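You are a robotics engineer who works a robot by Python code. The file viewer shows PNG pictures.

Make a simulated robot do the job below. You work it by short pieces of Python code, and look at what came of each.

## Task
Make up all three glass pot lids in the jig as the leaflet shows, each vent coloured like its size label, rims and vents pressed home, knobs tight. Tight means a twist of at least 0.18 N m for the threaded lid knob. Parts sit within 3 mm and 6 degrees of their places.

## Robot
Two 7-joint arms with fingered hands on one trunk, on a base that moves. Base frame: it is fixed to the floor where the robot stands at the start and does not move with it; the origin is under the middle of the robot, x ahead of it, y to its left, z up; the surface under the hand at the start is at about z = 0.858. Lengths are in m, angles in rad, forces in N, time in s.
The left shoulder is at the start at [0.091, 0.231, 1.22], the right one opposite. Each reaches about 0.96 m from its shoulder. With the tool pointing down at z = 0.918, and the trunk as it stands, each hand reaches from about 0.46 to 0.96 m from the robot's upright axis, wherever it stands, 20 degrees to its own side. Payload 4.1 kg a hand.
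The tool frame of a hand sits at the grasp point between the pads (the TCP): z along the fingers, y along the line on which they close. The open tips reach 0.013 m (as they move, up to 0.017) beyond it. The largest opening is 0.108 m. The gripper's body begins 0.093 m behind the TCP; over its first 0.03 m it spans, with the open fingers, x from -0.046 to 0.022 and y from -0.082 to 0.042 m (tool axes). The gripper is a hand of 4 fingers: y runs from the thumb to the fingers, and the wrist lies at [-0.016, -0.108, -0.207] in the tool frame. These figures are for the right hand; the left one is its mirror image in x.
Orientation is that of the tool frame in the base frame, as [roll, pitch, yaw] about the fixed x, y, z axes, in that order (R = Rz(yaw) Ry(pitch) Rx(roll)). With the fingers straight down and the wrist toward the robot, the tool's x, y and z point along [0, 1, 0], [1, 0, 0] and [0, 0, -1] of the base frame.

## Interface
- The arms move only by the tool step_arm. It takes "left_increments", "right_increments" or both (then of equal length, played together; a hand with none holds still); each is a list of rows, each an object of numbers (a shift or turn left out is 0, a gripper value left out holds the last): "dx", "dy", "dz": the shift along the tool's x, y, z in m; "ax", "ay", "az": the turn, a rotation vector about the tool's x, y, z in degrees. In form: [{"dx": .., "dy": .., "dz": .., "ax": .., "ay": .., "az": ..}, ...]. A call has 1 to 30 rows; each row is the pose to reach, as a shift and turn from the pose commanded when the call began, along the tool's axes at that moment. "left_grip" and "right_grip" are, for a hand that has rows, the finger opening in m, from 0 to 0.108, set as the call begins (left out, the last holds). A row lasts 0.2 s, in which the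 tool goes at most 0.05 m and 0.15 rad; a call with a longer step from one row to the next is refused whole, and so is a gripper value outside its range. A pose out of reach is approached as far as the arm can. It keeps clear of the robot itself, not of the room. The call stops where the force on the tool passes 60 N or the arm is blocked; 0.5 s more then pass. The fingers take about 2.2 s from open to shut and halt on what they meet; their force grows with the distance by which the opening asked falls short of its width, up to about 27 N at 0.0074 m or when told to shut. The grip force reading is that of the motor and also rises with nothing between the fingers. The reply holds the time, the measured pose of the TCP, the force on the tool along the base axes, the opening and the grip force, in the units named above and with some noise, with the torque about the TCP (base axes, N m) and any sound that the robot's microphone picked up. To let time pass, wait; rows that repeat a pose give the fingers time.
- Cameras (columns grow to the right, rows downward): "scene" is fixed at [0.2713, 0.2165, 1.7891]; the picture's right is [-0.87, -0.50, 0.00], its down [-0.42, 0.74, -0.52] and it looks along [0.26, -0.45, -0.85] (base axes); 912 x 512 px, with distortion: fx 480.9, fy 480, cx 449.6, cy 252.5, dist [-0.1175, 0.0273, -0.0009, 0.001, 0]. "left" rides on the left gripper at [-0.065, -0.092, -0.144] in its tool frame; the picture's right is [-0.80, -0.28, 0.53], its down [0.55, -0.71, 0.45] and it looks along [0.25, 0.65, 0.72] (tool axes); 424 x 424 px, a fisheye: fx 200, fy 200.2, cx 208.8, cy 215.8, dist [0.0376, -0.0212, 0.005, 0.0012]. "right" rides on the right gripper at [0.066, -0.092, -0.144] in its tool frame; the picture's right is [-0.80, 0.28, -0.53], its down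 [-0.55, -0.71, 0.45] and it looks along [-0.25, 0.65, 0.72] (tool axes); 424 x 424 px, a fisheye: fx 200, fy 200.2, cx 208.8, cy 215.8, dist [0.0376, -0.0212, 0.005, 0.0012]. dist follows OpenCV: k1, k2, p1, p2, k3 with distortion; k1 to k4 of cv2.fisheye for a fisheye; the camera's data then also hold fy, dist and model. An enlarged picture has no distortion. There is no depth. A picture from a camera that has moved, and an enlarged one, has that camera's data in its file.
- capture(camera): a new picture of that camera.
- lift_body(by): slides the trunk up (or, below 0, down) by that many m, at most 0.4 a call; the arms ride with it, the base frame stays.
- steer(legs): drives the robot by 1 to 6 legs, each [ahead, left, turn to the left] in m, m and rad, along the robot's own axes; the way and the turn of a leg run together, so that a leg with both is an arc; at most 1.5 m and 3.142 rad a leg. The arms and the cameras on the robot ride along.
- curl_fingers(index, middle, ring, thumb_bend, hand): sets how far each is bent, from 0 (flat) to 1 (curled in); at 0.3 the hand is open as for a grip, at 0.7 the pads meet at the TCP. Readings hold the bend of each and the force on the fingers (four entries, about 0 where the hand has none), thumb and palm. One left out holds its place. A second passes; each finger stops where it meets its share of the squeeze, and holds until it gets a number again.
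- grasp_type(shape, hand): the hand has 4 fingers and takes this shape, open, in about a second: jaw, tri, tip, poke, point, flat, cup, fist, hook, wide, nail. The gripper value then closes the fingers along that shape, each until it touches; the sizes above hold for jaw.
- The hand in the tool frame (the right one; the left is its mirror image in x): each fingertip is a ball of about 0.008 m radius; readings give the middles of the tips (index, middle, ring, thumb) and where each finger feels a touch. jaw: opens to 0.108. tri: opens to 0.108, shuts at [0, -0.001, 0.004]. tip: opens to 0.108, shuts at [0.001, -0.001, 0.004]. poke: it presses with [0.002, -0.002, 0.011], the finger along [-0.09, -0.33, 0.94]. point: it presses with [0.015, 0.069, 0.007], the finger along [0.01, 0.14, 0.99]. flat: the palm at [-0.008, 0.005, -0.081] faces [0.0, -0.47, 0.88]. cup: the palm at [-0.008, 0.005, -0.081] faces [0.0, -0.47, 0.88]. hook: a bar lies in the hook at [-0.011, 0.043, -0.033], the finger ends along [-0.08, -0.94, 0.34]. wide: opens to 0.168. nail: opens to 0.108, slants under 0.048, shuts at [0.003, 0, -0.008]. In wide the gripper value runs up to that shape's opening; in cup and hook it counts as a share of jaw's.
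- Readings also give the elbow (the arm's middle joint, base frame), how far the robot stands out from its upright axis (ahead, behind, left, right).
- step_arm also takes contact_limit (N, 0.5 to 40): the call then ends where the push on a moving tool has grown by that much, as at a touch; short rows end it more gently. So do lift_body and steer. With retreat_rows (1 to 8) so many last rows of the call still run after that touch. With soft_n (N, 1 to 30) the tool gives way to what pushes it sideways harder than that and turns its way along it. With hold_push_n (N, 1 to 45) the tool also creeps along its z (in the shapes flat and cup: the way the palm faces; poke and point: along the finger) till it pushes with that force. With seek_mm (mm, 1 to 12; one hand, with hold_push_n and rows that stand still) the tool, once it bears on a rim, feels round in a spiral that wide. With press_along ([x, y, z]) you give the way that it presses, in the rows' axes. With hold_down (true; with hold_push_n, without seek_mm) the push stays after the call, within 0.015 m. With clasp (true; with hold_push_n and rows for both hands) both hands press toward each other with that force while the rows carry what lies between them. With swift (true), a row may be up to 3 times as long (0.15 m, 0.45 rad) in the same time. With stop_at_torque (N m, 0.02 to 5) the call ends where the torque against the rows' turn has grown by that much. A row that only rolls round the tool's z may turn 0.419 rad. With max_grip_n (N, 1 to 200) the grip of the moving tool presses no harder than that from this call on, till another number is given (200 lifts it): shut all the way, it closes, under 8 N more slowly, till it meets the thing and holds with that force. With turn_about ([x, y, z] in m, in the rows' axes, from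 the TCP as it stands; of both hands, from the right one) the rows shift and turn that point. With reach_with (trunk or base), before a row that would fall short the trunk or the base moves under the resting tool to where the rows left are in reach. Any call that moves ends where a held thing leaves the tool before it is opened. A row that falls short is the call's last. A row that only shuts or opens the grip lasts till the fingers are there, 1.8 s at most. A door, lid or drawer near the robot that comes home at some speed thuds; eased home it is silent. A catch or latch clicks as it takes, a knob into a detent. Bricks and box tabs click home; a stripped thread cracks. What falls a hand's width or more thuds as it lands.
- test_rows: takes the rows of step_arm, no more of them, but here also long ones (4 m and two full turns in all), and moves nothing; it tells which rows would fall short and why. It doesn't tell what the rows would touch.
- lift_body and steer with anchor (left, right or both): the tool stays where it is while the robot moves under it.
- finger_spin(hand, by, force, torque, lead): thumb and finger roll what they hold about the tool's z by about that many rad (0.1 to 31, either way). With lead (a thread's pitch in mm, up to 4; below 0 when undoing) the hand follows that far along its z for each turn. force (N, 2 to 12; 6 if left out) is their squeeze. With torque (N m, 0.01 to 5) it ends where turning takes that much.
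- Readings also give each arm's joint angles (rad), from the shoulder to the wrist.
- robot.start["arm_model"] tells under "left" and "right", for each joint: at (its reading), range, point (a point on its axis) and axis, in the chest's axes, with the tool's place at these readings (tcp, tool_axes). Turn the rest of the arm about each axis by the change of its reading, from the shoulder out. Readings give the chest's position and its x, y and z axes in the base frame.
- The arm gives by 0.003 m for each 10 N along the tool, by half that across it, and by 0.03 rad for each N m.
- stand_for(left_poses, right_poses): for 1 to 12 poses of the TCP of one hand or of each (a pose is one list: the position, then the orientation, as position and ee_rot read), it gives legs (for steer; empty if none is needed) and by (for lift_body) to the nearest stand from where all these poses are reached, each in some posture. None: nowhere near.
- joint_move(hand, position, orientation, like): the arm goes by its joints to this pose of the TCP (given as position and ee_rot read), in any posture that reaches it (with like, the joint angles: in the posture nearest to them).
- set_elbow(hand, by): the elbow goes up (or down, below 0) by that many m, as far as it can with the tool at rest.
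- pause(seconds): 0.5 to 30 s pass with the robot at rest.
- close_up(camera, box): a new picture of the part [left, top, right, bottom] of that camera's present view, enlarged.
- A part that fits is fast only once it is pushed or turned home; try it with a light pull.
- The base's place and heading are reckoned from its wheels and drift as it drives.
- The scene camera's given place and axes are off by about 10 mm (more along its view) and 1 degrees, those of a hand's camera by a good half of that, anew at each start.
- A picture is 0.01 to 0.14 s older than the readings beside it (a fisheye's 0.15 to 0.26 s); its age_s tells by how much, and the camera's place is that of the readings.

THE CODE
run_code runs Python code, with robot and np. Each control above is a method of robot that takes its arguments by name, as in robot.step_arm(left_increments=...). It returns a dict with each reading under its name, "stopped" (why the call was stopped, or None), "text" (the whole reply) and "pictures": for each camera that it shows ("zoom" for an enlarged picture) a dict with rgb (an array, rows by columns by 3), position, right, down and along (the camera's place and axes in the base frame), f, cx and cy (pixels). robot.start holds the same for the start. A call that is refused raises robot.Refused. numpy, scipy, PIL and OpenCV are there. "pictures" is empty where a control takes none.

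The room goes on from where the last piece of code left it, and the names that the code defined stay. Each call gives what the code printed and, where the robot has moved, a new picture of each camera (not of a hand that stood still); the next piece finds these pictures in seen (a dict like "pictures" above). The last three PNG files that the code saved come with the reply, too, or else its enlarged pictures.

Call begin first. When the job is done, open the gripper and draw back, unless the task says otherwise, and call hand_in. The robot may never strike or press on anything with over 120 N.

Request:
begin()

```text
The code runs in /workdir/runs/start0.
time_s: 0.0
left_position: [0.6776, -0.0642, 1.192]
left_ee_rot: [-3.141, -0.001, 1.57]
left_ft_force: [-0.3, 0.2, 0.1]
left_wrist_torque: [0.0, 0.02, 0.03]
left_gripper_width: 0.1076
left_gripper_force: 0.1
left_shape: jaw
left_bend: [0.3, 0.3, 0.3, 0.3]
left_finger forces: [0.1, 0.0, 0.0, 0.0, 0.1, 0.0]
left_fingertips: [[-0.009, 0.0606, 0.0038], [0.0092, 0.0615, 0.004], [0.0269, 0.0621, -0.0001], [0.0063, -0.0616, 0.0016]]
left_joint angles: [1.855, 0.56, -1.201, 1.262, -1.861, 1.504, -2.047]
left_elbow: [0.45, 0.2643, 1.3514]
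right_position: [0.4232, -0.5263, 1.1892]
right_ee_rot: [-3.139, -0.002, 1.571]
right_ft_force: [-0.9, 0.0, -1.0]
right_wrist_torque: [-0.01, 0.0, 0.01]
right_gripper_width: 0.1077
right_gripper_force: 0.1
right_shape: jaw
right_bend: [0.3, 0.3, 0.3, 0.3]
right_finger forces: [0.0, 0.0, 0.0, 0.0, 0.1, 0.1]
right_fingertips: [[0.0091, 0.0616, 0.0042], [-0.0096, 0.0623, 0.0045], [-0.0276, 0.0617, -0.0001], [-0.0068, -0.061, 0.0019]]
right_joint angles: [-0.178, 1.459, 0.897, 2.222, 1.585, -1.66, 0.529]
right_elbow: [0.062, -0.6228, 1.1727]
trunk travel left (down, up): [-0.7, 0.24]
robot x, y, heading: [0.0025, 0.0003, 0.002]
stands out: [0.759, 0.289, 0.332, 0.696]
chest position: [0.0036, -0.0023, 1.193]
chest axes: [[1.0, 0.0, -0.0034], [0.0, 1.0, 0.0022], [0.0034, -0.0022, 1.0]]
at 0 s; pictures: scene, right, left
```

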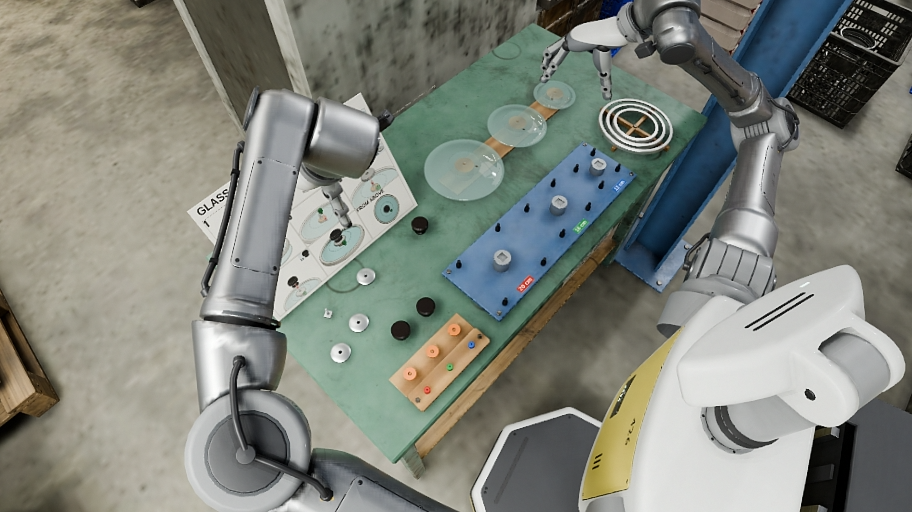

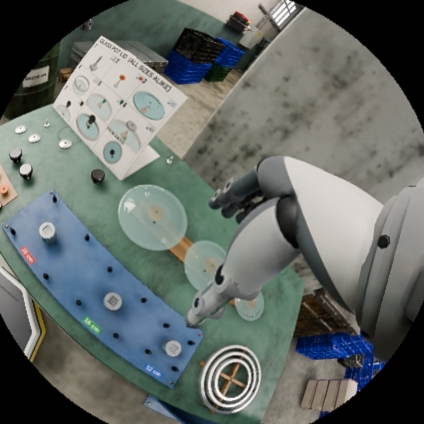

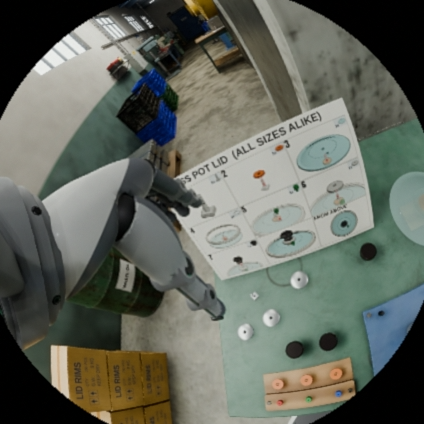

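```python
from PIL import Image
import cv2
print(robot.start.keys())
for k,v in robot.start['pictures'].items():
    print(k,{a:(b if a!='rgb' else b.shape) for a,b in v.items()})
def save(p,name,scale=1):
    im=Image.fromarray(p['rgb'] if isinstance(p,dict) else p)
    if scale!=1: im=im.resize((int(im.width*scale),int(im.height*scale)),Image.LANCZOS)
    im.save(name)
r=robot.close_up(camera='left',box=[180,90,380,290])
z=r['pictures']['zoom']; print({a:(b if a!='rgb' else b.shape) for a,b in z.items()})
save(z,'a.png')
r=robot.close_up(camera='right',box=[45,30,195,180])
save(r['pictures']['zoom'],'b.png')
r=robot.close_up(camera='scene',box=[300,250,520,420])
save(r['pictures']['zoom'],'c.png')
print(robot.start['arm_model'])
```

```text
dict_keys(['stopped', 'text', 'time_s', 'left_position', 'left_ee_rot', 'left_ft_force', 'left_wrist_torque', 'left_gripper_width', 'left_gripper_force', 'left_shape', 'left_bend', 'left_finger forces', 'left_fingertips', 'left_joint angles', 'left_elbow', 'right_position', 'right_ee_rot', 'right_ft_force', 'right_wrist_torque', 'right_gripper_width', 'right_gripper_force', 'right_shape', 'right_bend', 'right_finger forces', 'right_fingertips', 'right_joint angles', 'right_elbow', 'trunk travel left (down, up)', 'robot x, y, heading', 'stands out', 'chest position', 'chest axes', 'pictures', 'arm_model'])
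scene {'position': array([0.2713, 0.2165, 1.7891]), 'right': array([-0.8669, -0.4985,  0.    ]), 'down': array([-0.425 ,  0.739 , -0.5228]), 'along': array([ 0.2606, -0.4532, -0.8524]), 'f': 480.9, 'cx': 449.6, 'cy': 252.5, 'fy': 480.0, 'dist': array([-0.1175,  0.0273, -0.0009,  0.001 ,  0.    ]), 'model': 'radial', 'age_s': 0.098, 'rgb': (512, 912, 3)}
right {'position': array([ 0.3311, -0.4594,  1.3339]), 'right': array([ 0.2828, -0.7985,  0.5315]), 'down': array([-0.7066, -0.5481, -0.4476]), 'along': array([ 0.6486, -0.2489, -0.7192]), 'f': 200.0, 'cx': 208.8, 'cy': 215.8, 'fy': 200.2, 'dist': array([ 0.0376, -0.0212,  0.005 ,  0.0012]), 'model': 'fisheye', 'age_s': 0.229, 'rgb': (424, 424, 3)}
left {'position': array([ 0.5853, -0.1293,  1.3355]), 'right': array([-0.2841, -0.7966, -0.5335]), 'down': array([-0.7061,  0.5503, -0.4457]), 'along': array([ 0.6487,  0.2501, -0.7188]), 'f': 200.0, 'cx': 208.8, 'cy': 215.8, 'fy': 200.2, 'dist': array([ 0.0376, -0.0212,  0.005 ,  0.0012]), 'model': 'fisheye', 'age_s': 0.235, 'rgb': (424, 424, 3)}
{'position': array([ 0.5853, -0.1293,  1.3355]), 'right': array([-0.2841, -0.7966, -0.5335]), 'down': array([-0.7061,  0.5503, -0.4457]), 'along': array([ 0.6487,  0.2501, -0.7188]), 'f': 277.2, 'cx': 45.6, 'cy': 279.2, 'age_s': 0.235, 'rgb': (424, 424, 3)}
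{'left': {'at': [1.85581, 0.55973, -1.20131, 1.26117, -1.86139, 1.505, -2.04779], 'range': [[-1.15192, 2.96706], [-0.40143, 2.56563], [-2.56563, 2.56563], [0.03491, 2.51327], [-2.86234, 2.86234], [-2.00713, 2.00713], [-3.00197, 3.00197]], 'point': [[0.066, 0.1683, 0.0002], [0.0867, 0.2337, 0.0267], [0.1931, 0.2528, 0.0656], [0.4454, 0.2662, 0.1604], [0.5147, 0.1871, 0.1934], [0.5594, -0.0418, 0.2097], [0.5927, -0.042, 0.166]], 'axis': [[0.001, -0.956, -0.2934], [-0.2843, -0.2816, 0.9165], [-0.9263, -0.1658, -0.3383], [0.3544, -0.0787, -0.9318], [-0.4041, 0.8857, -0.2285], [0.7064, 0.4609, 0.5372], [-0.6064, 0.0027, 0.7952]], 'slides': [False, False, False, False, False, False, False], 'tcp': [0.6688, -0.0587, 0.0034], 'tool_axes': [[0.0, 1.0, -0.0034], [1.0, 0.0, 0.0058], [0.0058, -0.0034, -1.0]]}, 'right': {'at': [-0.1775, 1.4591, 0.89745, 2.2225, 1.58563, -1.66016, 0.52953], 'range': [[-1.15192, 2.96706], [-0.40143, 2.56563], [-2.56563, 2.56563], [0.03491, 2.51327], [-2.86234, 2.86234], [-2.00713, 2.00713], [-3.00197, 3.00197]], 'point': [[0.0659, -0.163, 0.0009], [0.0621, -0.2365, 0.0014], [0.054, -0.3505, -0.0105], [0.0585, -0.6202, -0.0174], [0.1373, -0.594, 0.0551], [0.3048, -0.5368, 0.2078], [0.3381, -0.537, 0.1641]], 'axis': [[-0.001, -0.9547, 0.2976], [-0.9849, 0.0526, 0.1652], [-0.0703, -0.9921, -0.1036], [-0.6711, -0.0298, 0.7408], [0.6294, 0.5052, 0.5905], [0.4017, -0.862, 0.3093], [0.6064, -0.0028, -0.7952]], 'slides': [False, False, False, False, False, False, False], 'tcp': [0.4142, -0.5214, 0.0014], 'tool_axes': [[0.0, 1.0, -0.0035], [1.0, 0.0, 0.0057], [0.0057, -0.0035, -1.0]]}}
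at 0 s; pictures: a.png, b.png, c.png
```

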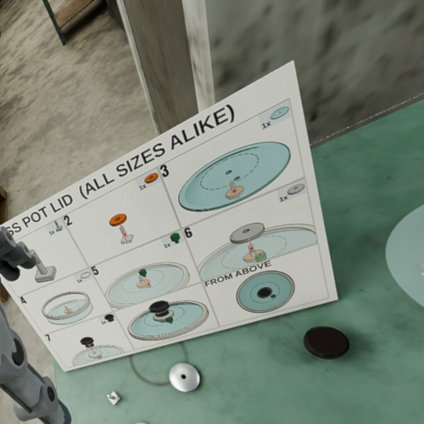

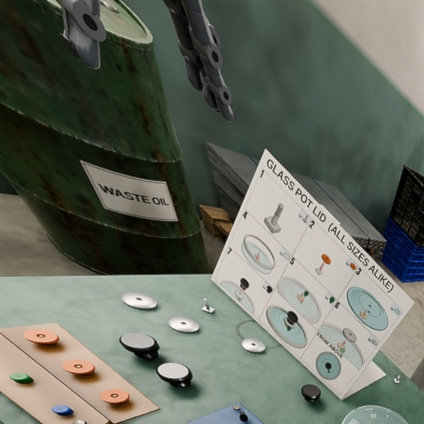

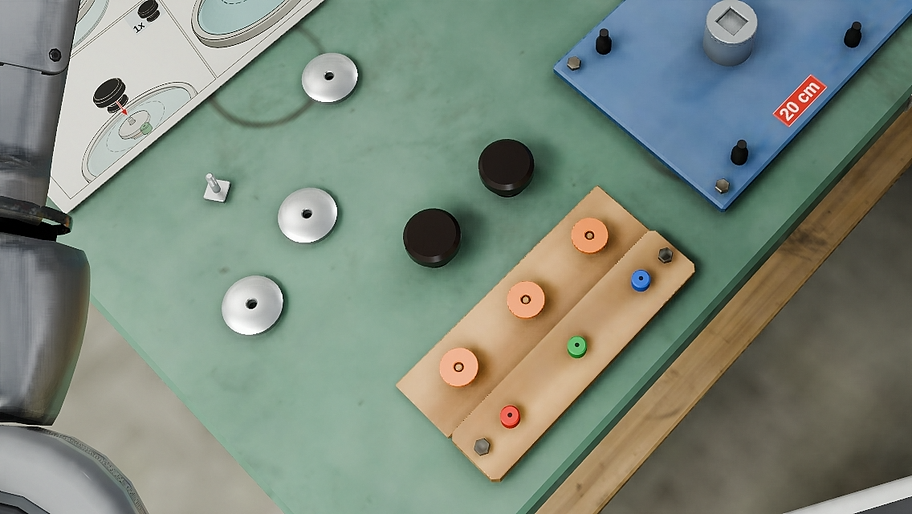

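```python
r=robot.close_up(camera='left',box=[190,150,290,250]); a=r['pictures']['zoom']['rgb']
r=robot.close_up(camera='left',box=[280,110,380,210]); b=r['pictures']['zoom']['rgb']
r=robot.close_up(camera='left',box=[195,200,295,300]); c=r['pictures']['zoom']['rgb']
r=robot.close_up(camera='left',box=[275,175,375,275]); d=r['pictures']['zoom']['rgb']
save(np.vstack([np.hstack([a,b]),np.hstack([c,d])]),'a.png',1.5)
r=robot.close_up(camera='scene',box=[420,60,700,230])
save(r['pictures']['zoom'],'b.png',1.5)
r=robot.close_up(camera='scene',box=[420,130,680,330])
save(r['pictures']['zoom'],'c.png',1.5)
```

```text
at 0 s; pictures: a.png, b.png, c.png
```

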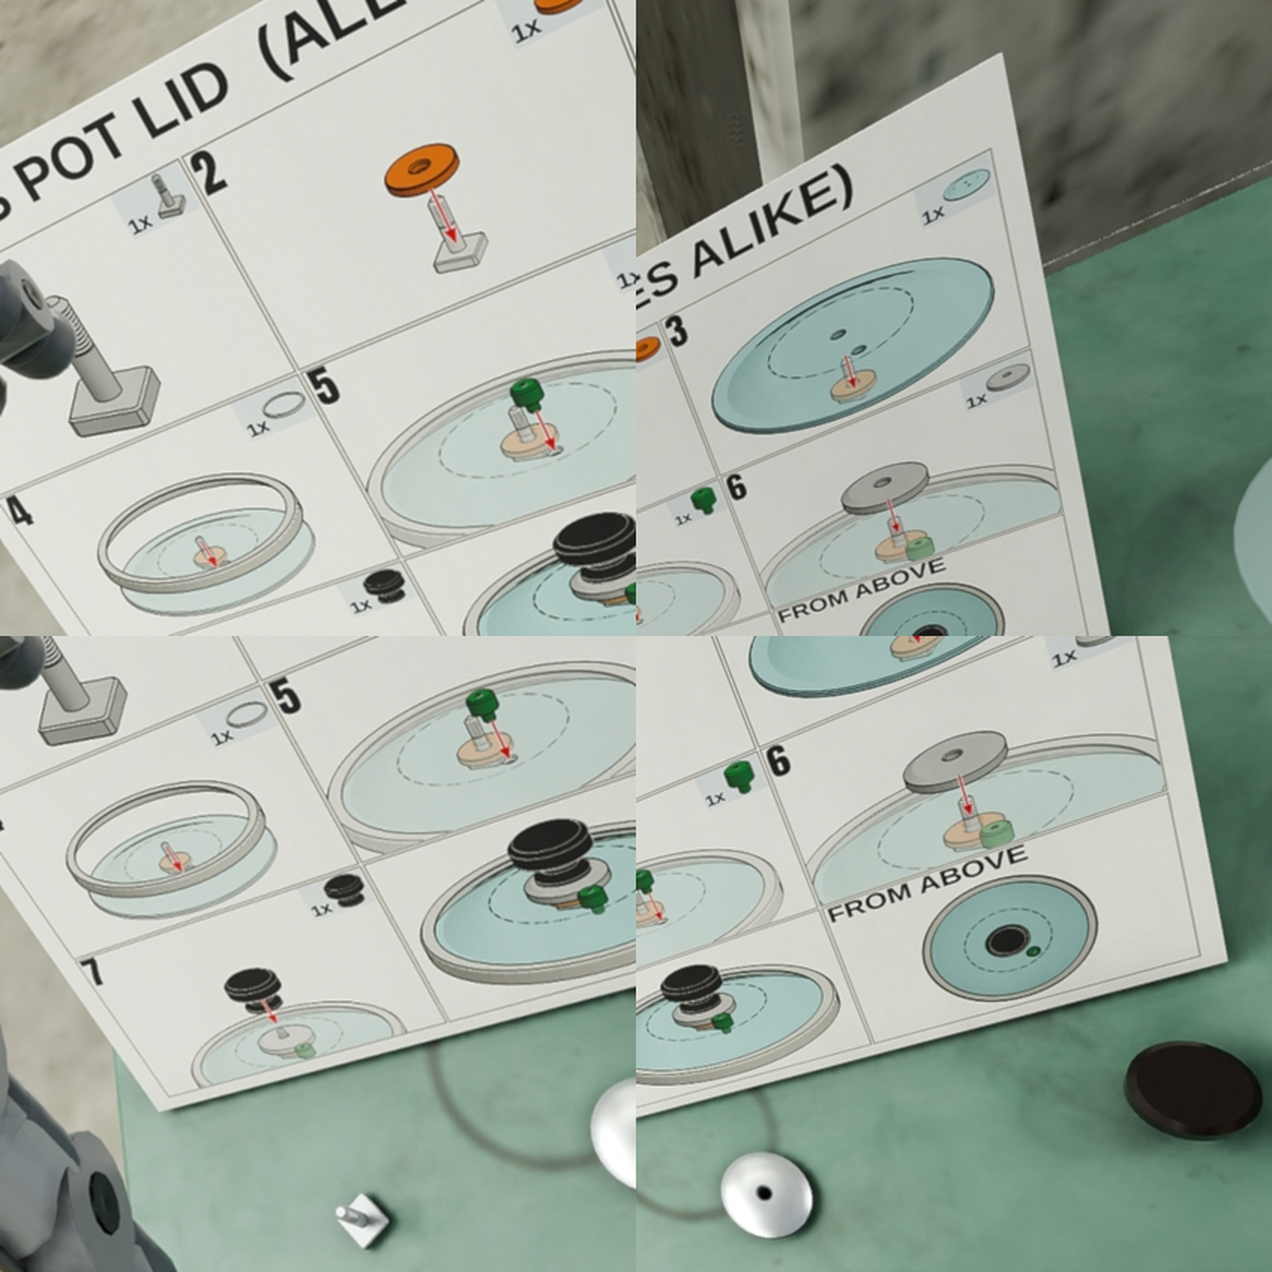

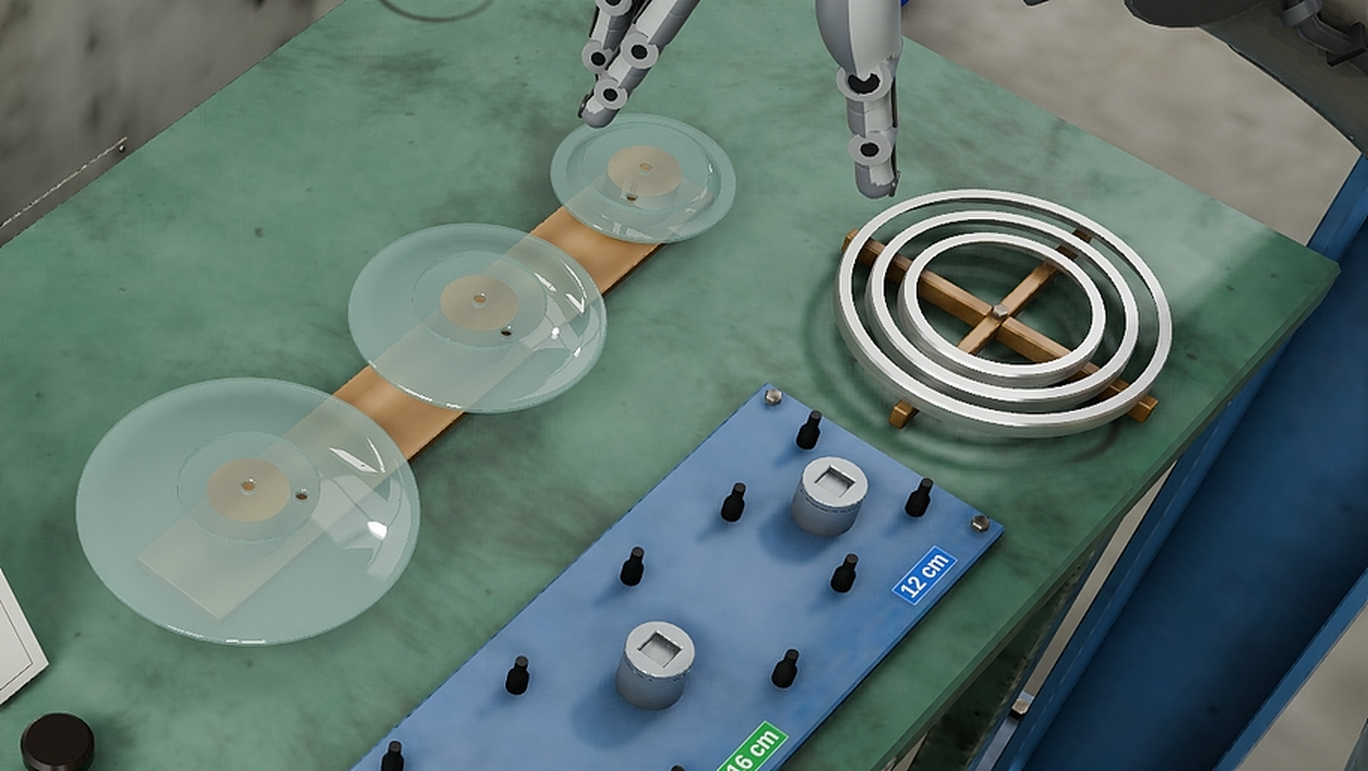

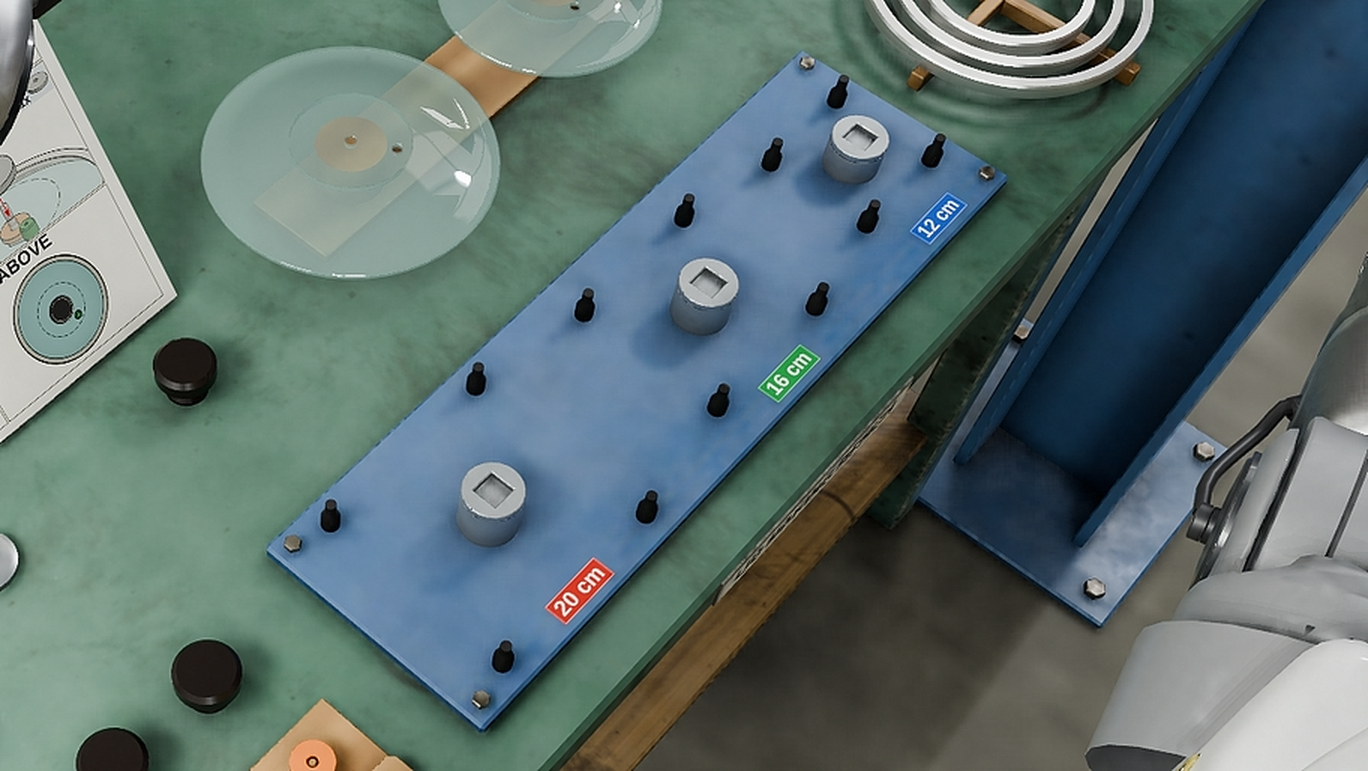

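```python
from scipy.spatial.transform import Rotation as Rot
np.set_printoptions(precision=4,suppress=True,linewidth=160)
def camR(p): return np.stack([p['right'],p['down'],p['along']],1)
def ray_c(p,uv):
    uv=np.asarray(uv,float).reshape(-1,1,2)
    K=np.array([[p['f'],0,p['cx']],[0,p.get('fy',p['f']),p['cy']],[0,0,1.]])
    m=p.get('model')
    if m=='fisheye':
        x=(uv[:,0,0]-p['cx'])/p['f']; y=(uv[:,0,1]-p['cy'])/p['fy']
        td=np.hypot(x,y); th=td.copy(); k=p['dist']
        for _ in range(20):
            t2=th*th
            f=th*(1+k[0]*t2+k[1]*t2**2+k[2]*t2**3+k[3]*t2**4)-td
            df=1+3*k[0]*t2+5*k[1]*t2**2+7*k[2]*t2**3+9*k[3]*t2**4
            th=th-f/df
        s=np.sin(th)/np.maximum(td,1e-9)
        d=np.stack([x*s,y*s,np.cos(th)],1)
    else:
        n=cv2.undistortPoints(uv,K,p['dist'] if m=='radial' else None).reshape(-1,2)
        d=np.c_[n,np.ones(len(n))]
    return d/np.linalg.norm(d,axis=1,keepdims=True)
def ray(p,uv):
    return ray_c(p,uv)@camR(p).T
def onz(p,uv,z):
    d=ray(p,uv); t=(z-p['position'][2])/d[:,2]
    o=p['position']+d*t[:,None]
    return o[0] if len(o)==1 else o
def proj_c(p,Pc):
    Pc=np.asarray(Pc,float).reshape(-1,3); m=p.get('model')
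    if m=='fisheye':
        r=np.hypot(Pc[:,0],Pc[:,1]); th=np.arctan2(r,Pc[:,2]); k=p['dist']; t2=th*th
        td=th*(1+k[0]*t2+k[1]*t2**2+k[2]*t2**3+k[3]*t2**4)
        x=Pc[:,0]/np.maximum(r,1e-9)*td; y=Pc[:,1]/np.maximum(r,1e-9)*td
    else:
        x=Pc[:,0]/Pc[:,2]; y=Pc[:,1]/Pc[:,2]
        if m=='radial':
            k1,k2,p1,p2,k3=p['dist']; r2=x*x+y*y; g=1+k1*r2+k2*r2**2+k3*r2**3
            x,y=x*g+2*p1*x*y+p2*(r2+2*x*x), y*g+p1*(r2+2*y*y)+2*p2*x*y
    return np.stack([p['f']*x+p['cx'],p.get('fy',p['f'])*y+p['cy']],1)
def proj(p,P):
    P=np.asarray(P,float).reshape(-1,3)
    return proj_c(p,(P-p['position'])@camR(p))
S0=robot.start['pictures']['scene']
for n,uv,z in [('post20',(502,257),0.90),('post16',(559,202),.90),('post12',(598,163),.90),('glass20',(464,165),.9),('glass16',(518,123),.9),('glass12',(555,93),.9),('rims',(636,125),.88),
 ('knobA',(420,224),.885),('knobB',(425,306),.885),('knobC',(400,329),.885),('cap1',(366,276),.862),('cap2',(358,322),.862),('cap3',(340,352),.862),('screw1',(328,315),.86),
 ('w1',(454,328),.88),('w2',(432,350),.88),('w3',(410,374),.88),('vb',(471,344),.88),('vg',(450,367),.88),('vr',(427,389),.88),('tabc1',(395,462),.858),('tabc2',(706,116),.858),('tabc3',(533,24),.858),('leafR',(417,205),.858),('leafL',(280,321),.858)]:
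    print(n,onz(S0,uv,z))
r=robot.close_up(camera='scene',box=[340,60,460,160]); save(r['pictures']['zoom'],'a.png')
r=robot.close_up(camera='right',box=[140,130,220,210]); save(r['pictures']['zoom'],'b.png',1.5)
r=robot.close_up(camera='right',box=[0,100,100,200]); save(r['pictures']['zoom'],'c.png',1.5)
```

```text
post20 [ 0.4394 -0.3027  0.9   ]
post16 [ 0.3908 -0.5036  0.9   ]
post12 [ 0.3535 -0.6671  0.9   ]
glass20 [ 0.6382 -0.4923  0.9   ]
glass16 [ 0.5868 -0.6929  0.9   ]
glass12 [ 0.549  -0.8548  0.9   ]
rims [ 0.3123 -0.8745  0.88  ]
knobA [ 0.6448 -0.2969  0.885 ]
knobB [ 0.527  -0.1261  0.885 ]
knobC [ 0.544 -0.057  0.885]
cap1 [ 0.6842 -0.1317  0.862 ]
cap2 [ 0.6357 -0.0327  0.862 ]
cap3 [0.6292 0.0401 0.862 ]
screw1 [ 0.7012 -0.014   0.86  ]
w1 [ 0.4518 -0.1152  0.88  ]
w2 [ 0.4663 -0.0525  0.88  ]
w3 [0.4779 0.0109 0.88  ]
vb [ 0.4053 -0.1022  0.88  ]
vg [ 0.418 -0.04   0.88 ]
vr [0.4342 0.0197 0.88  ]
tabc1 [0.4182 0.1616 0.858 ]
tabc2 [ 0.1445 -1.0498  0.858 ]
tabc3 [ 0.762  -1.1951  0.858 ]
leafR [ 0.6918 -0.3564  0.858 ]
leafL [0.783  0.0494 0.858 ]
at 0 s; pictures: a.png, b.png, c.png
```

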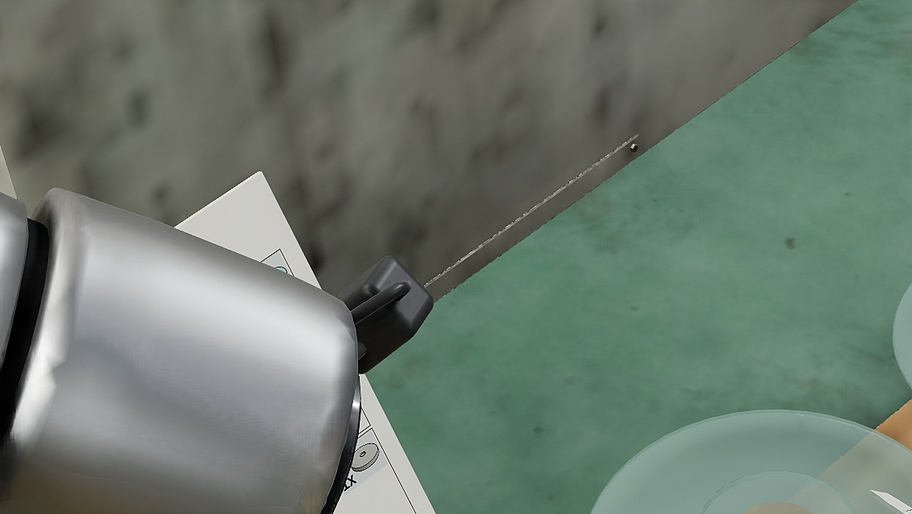

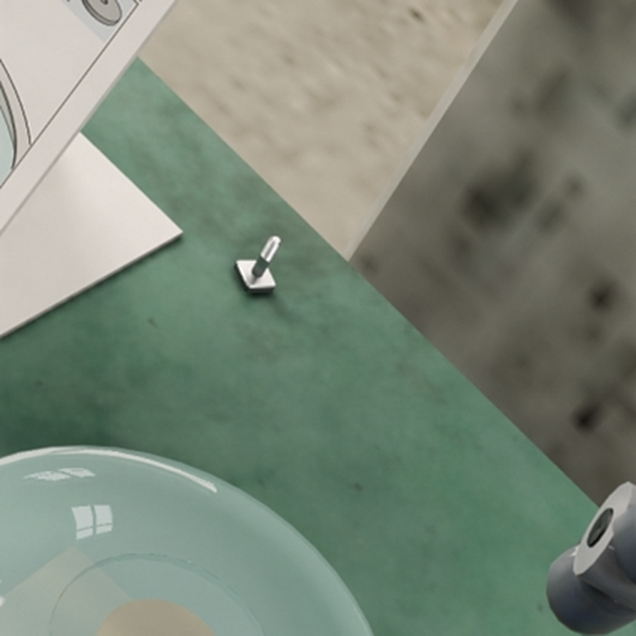

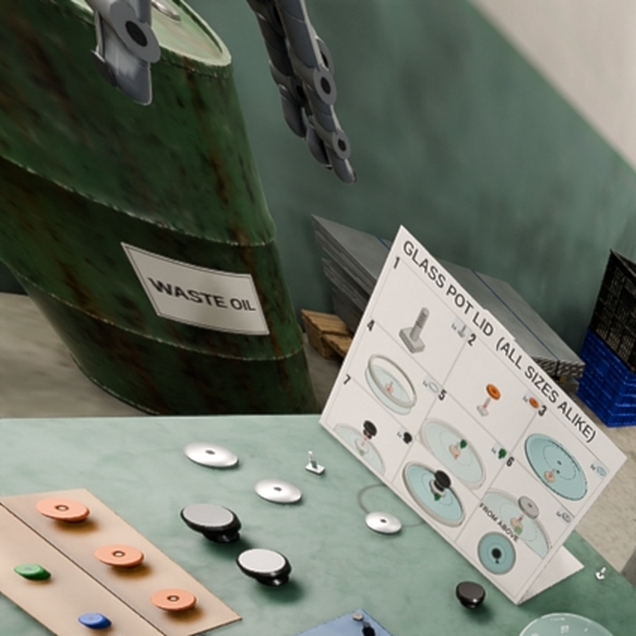

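```python
st=dict(robot.start)
def upd(r):
    global st
    for k,v in r.items():
        if k!='pictures': st[k]=v
    return r
def pose(h,s=None):
    s=s or st
    return np.array(s[h+'_position'],float), Rot.from_euler('xyz',s[h+'_ee_rot']).as_matrix()
def Rz(a): return Rot.from_euler('z',a,degrees=True).as_matrix()
def Rx(a): return Rot.from_euler('x',a,degrees=True).as_matrix()
def Ry(a): return Rot.from_euler('y',a,degrees=True).as_matrix()
R0=np.array([[0,1,0],[1,0,0],[0,0,-1.]])
def down(yaw=0): return Rz(yaw)@R0
def eul(R): return [float(x) for x in Rot.from_matrix(R).as_euler('xyz')]
def row(dp,rv):
    return dict(dx=float(dp[0]),dy=float(dp[1]),dz=float(dp[2]),ax=float(rv[0]),ay=float(rv[1]),az=float(rv[2]))
def mkrows(h,p1,R1,n):
    p0,Ra=pose(h)
    dp=Ra.T@(np.array(p1)-p0); rv=Rot.from_matrix(Ra.T@R1).as_rotvec(degrees=True)
    return [row(dp*(i+1)/n,rv*(i+1)/n) for i in range(n)]
def nsteps(h,p1,R1,v=0.03,w=6):
    p0,Ra=pose(h)
    return max(1,int(np.ceil(max(np.linalg.norm(np.array(p1)-p0)/v,np.degrees(Rot.from_matrix(Ra.T@R1).magnitude())/w))))
def brief(h):
    p,R=pose(h)
    print(h,'p',p,'rot',np.degrees(st[h+'_ee_rot']).round(1),'F',st[h+'_ft_force'],'T',st[h+'_wrist_torque'],'w',st[h+'_gripper_width'],'gf',st[h+'_gripper_force'],'ff',st[h+'_finger forces'],'| stop:',st['stopped'])
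def extra(r):
    # lines of the reply that are not plain readings
    out=[l for l in r['text'].split('\n') if l.split(':')[0] not in r and l.strip()]
    if out: print('  >>',' | '.join(out))
def move(h,p1=None,R1=None,v=0.03,w=6,grip=None,quiet=False,**kw):
    p0,Ra=pose(h)
    p1=p0 if p1 is None else np.array(p1,float); R1=Ra if R1 is None else R1
    for it in range(6):
        n=nsteps(h,p1,R1,v,w)
        rows=mkrows(h,p1,R1,n)
        a={h+'_increments':rows[:30]}
        if grip is not None: a[h+'_grip']=grip
        r=upd(robot.step_arm(**a,**kw))
        if r['stopped'] or n<=30: break
    if not quiet or r['stopped']:
        brief(h); extra(r)
    return r
for i in range(4):
    r=upd(robot.pause(seconds=0.5)); print(r['left_position'],r['left_ee_rot'],r['right_position'],r['right_ee_rot'],r['left_ft_force'])
print(r['text'])
print(robot.test_rows(left_increments=mkrows('left',[0.70,0.25,1.25],down(-30),5))['text'])
```

```text
[0.6771, -0.0643, 1.192] [-3.141, -0.001, 1.57] [0.4215, -0.5268, 1.1888] [-3.139, -0.002, 1.571] [-0.2, 0.2, 0.2]
[0.6771, -0.0643, 1.192] [-3.141, -0.001, 1.57] [0.4216, -0.5268, 1.1888] [-3.139, -0.002, 1.571] [0.2, -0.5, -0.1]
[0.6771, -0.0642, 1.192] [-3.141, -0.001, 1.57] [0.4216, -0.5268, 1.1888] [-3.139, -0.002, 1.571] [-0.3, 0.3, 0.0]
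[0.6771, -0.0642, 1.192] [-3.141, -0.001, 1.57] [0.4216, -0.5268, 1.1888] [-3.139, -0.002, 1.571] [0.3, 0.6, 1.1]
time_s: 2.0
left_position: [0.6771, -0.0642, 1.192]
left_ee_rot: [-3.141, -0.001, 1.57]
left_ft_force: [0.3, 0.6, 1.1]
left_mean force: [0.12, -0.04, 0.08]
left_wrist_torque: [0.03, 0.02, 0.06]
left_gripper_width: 0.1076
left_gripper_force: 0.1
left_shape: jaw
left_bend: [0.3, 0.3, 0.3, 0.3]
left_finger forces: [0.0, 0.0, 0.0, 0.1, 0.1, 0.1]
left_fingertips: [[-0.009, 0.0606, 0.0038], [0.0092, 0.0615, 0.004], [0.0269, 0.0621, -0.0001], [0.0063, -0.0616, 0.0016]]
left_joint angles: [1.857, 0.56, -1.201, 1.262, -1.861, 1.506, -2.047]
left_elbow: [0.45, 0.2643, 1.3514]
right_position: [0.4216, -0.5268, 1.1888]
right_ee_rot: [-3.139, -0.002, 1.571]
right_ft_force: [0.5, -0.6, 0.4]
right_mean force: [-0.28, -0.2, 0.36]
right_wrist_torque: [-0.04, -0.01, 0.01]
right_gripper_width: 0.1077
right_gripper_force: 0.0
right_shape: jaw
right_bend: [0.3, 0.3, 0.3, 0.3]
right_finger forces: [0.0, 0.0, 0.1, 0.0, 0.0, 0.0]
right_fingertips: [[0.0091, 0.0616, 0.0042], [-0.0096, 0.0623, 0.0045], [-0.0276, 0.0617, -0.0001], [-0.0068, -0.061, 0.0019]]
right_joint angles: [-0.178, 1.457, 0.899, 2.224, 1.587, -1.662, 0.529]
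right_elbow: [0.062, -0.6228, 1.1727]
trunk travel left (down, up): [-0.7, 0.24]
robot x, y, heading: [0.0025, 0.0003, 0.002]
stands out: [0.758, 0.289, 0.331, 0.696]
chest position: [0.0036, -0.0023, 1.193]
chest axes: [[1.0, 0.0, -0.0034], [0.0, 1.0, 0.0022], [0.0034, -0.0022, 1.0]]
left hand would fall short: row 5 (row 5: joint 7 at its end (1 is at the shoulder); short by 0.04 m and 0.07 rad; another posture of the arm reaches the last pose; with reach_with the robot looks for a place from which the rows are in reach)
left fingertips at the last pose, as now bent (base frame): [[0.746, 0.213, 1.246], [0.757, 0.229, 1.246], [0.766, 0.245, 1.25], [0.649, 0.288, 1.248]]
at 2 s; pictures: scene
```

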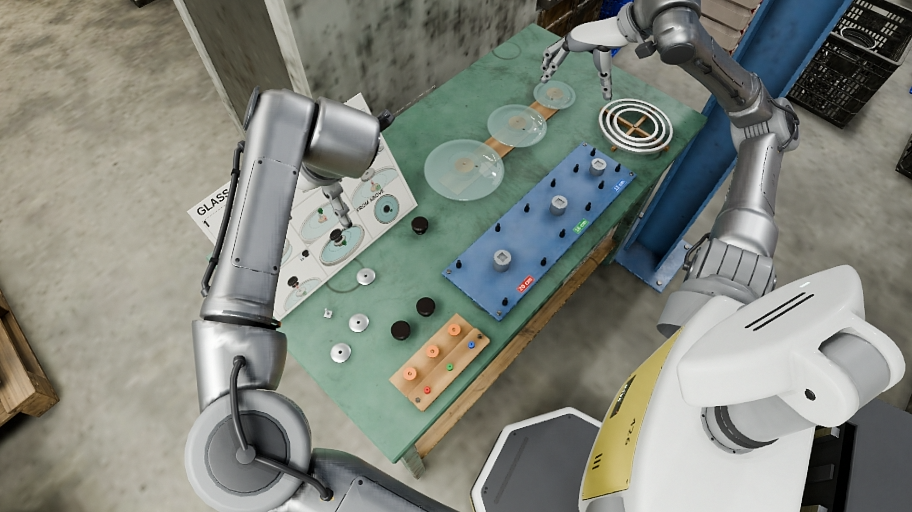

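```python
AM=robot.start['arm_model']
def fk_chest(h,q,all_=False):
    m=AM[h]; R=np.eye(3); t=np.zeros(3); pts=[]; axs=[]
    for i in range(7):
        a=np.array(m['axis'][i]); a/=np.linalg.norm(a); pt=np.array(m['point'][i])
        pts.append(R@pt+t); axs.append(R@a)
        Ri=Rot.from_rotvec(a*(q[i]-m['at'][i])).as_matrix(); ti=pt-Ri@pt
        t=R@ti+t; R=R@Ri
    T=np.array(m['tool_axes']).T
    p=R@np.array(m['tcp'])+t
    if all_: return p,R@T,np.array(pts),np.array(axs)
    return p,R@T
def chest():
    return np.array(st['chest position']),np.array(st['chest axes']).T
for h in ['left','right']:
    p,R=fk_chest(h,st[h+'_joint angles']); c,C=chest(); print(c+C@p,pose(h)[0]); print(C@R)
print(robot.test_rows(left_increments=mkrows('left',[0.65,0.3,1.3],down(10),5))['text'])
r=move('left',[0.65,0.3,1.3],down(10))
print(st['left_joint angles'],st['left_elbow'])
```

```text
[ 0.672  -0.0611  1.1947] [ 0.6771 -0.0642  1.192 ]
[[-0.0001  1.      0.0029]
 [ 1.      0.0001 -0.0012]
 [-0.0012  0.0029 -1.    ]]
[ 0.4171 -0.5235  1.1913] [ 0.4216 -0.5268  1.1888]
[[-0.0011  1.      0.0012]
 [ 1.      0.0011 -0.0005]
 [-0.0005  0.0012 -1.    ]]
every row is in reach
left fingertips at the last pose, as now bent (base frame): [[0.71, 0.303, 1.296], [0.707, 0.322, 1.296], [0.704, 0.34, 1.3], [0.587, 0.298, 1.298]]
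left p [0.6486 0.303  1.3017] rot [179.9   0.1  99.9] F [-0.6, -0.6, 0.3] T [-0.01, 0.04, -0.01] w 0.1076 gf 0.0 ff [0.0, 0.0, 0.0, 0.0, 0.0, 0.0] | stop: None
[1.778, 1.297, -1.093, 1.443, -1.688, 1.59, -2.435] [0.3171, 0.5056, 1.365]
at 6 s; pictures: scene, left
```

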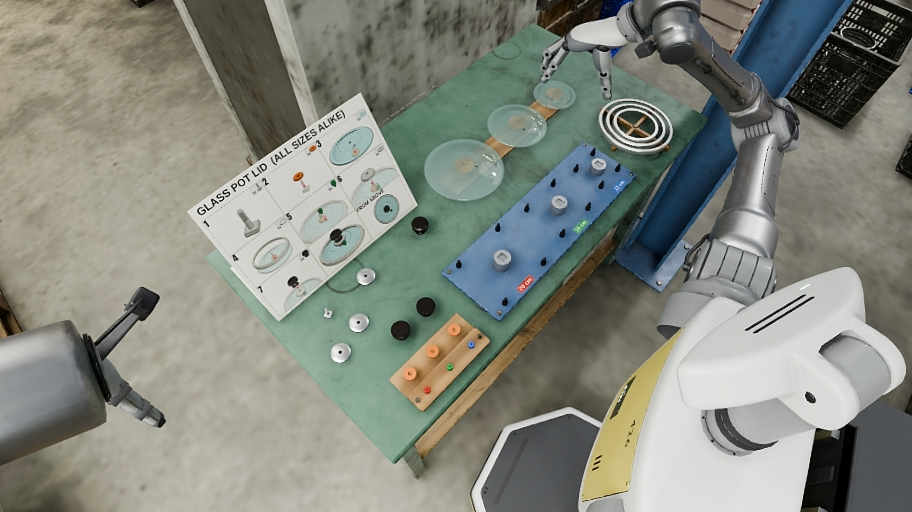

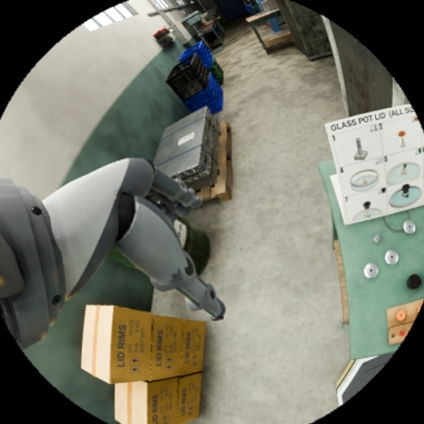

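```python
r=robot.close_up(camera='scene',box=[170,85,430,325]); save(r['pictures']['zoom'],'a.png',2)
r=robot.close_up(camera='scene',box=[460,10,720,170]); save(r['pictures']['zoom'],'b.png',1.5)
r=robot.close_up(camera='right',box=[90,30,310,250]); save(r['pictures']['zoom'],'c.png',2)
P=robot.start['pictures']['right']
print(onz(P,(169,159),.86), onz(P,(46,125),.86))
for n,uv in [('tl',(188,211)),('tr',(360,94))]:
    print(n,[onz(S0,uv,z) for z in (1.0,1.1,1.15)])
print('tr', [onz(P,(187,95),z) for z in (1.0,1.1,1.15)])
print('tl', [onz(P,(102,37),z) for z in (1.0,1.1,1.15)])
print('base corner',onz(P,(160,156),.86),'table far',onz(S0,(207,259),.858))
print('column',onz(S0,(660,292),0),onz(S0,(690,240),0))
```

```text
[ 0.8737 -0.4069  0.86  ] [ 0.6844 -0.0028  0.86  ]
tl [array([ 1.0434, -0.0163,  1.    ]), array([0.9456, 0.0132, 1.1   ]), array([0.8967, 0.028 , 1.15  ])]
tr [array([ 0.933 , -0.4908,  1.    ]), array([ 0.8492, -0.4011,  1.1   ]), array([ 0.8072, -0.3563,  1.15  ])]
tr [array([ 1.0947, -0.3036,  1.    ]), array([ 0.866 , -0.3503,  1.1   ]), array([ 0.7516, -0.3736,  1.15  ])]
tl [array([1.1952, 0.2684, 1.    ]), array([0.9364, 0.0504, 1.1   ]), array([ 0.807 , -0.0586,  1.15  ])]
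base corner [ 0.8596 -0.3756  0.86  ] table far [1.0359 0.0183 0.858 ]
column [-0.0541 -1.0085  0.    ] [-0.0995 -1.3391  0.    ]
at 6 s; pictures: a.png, b.png, c.png
```

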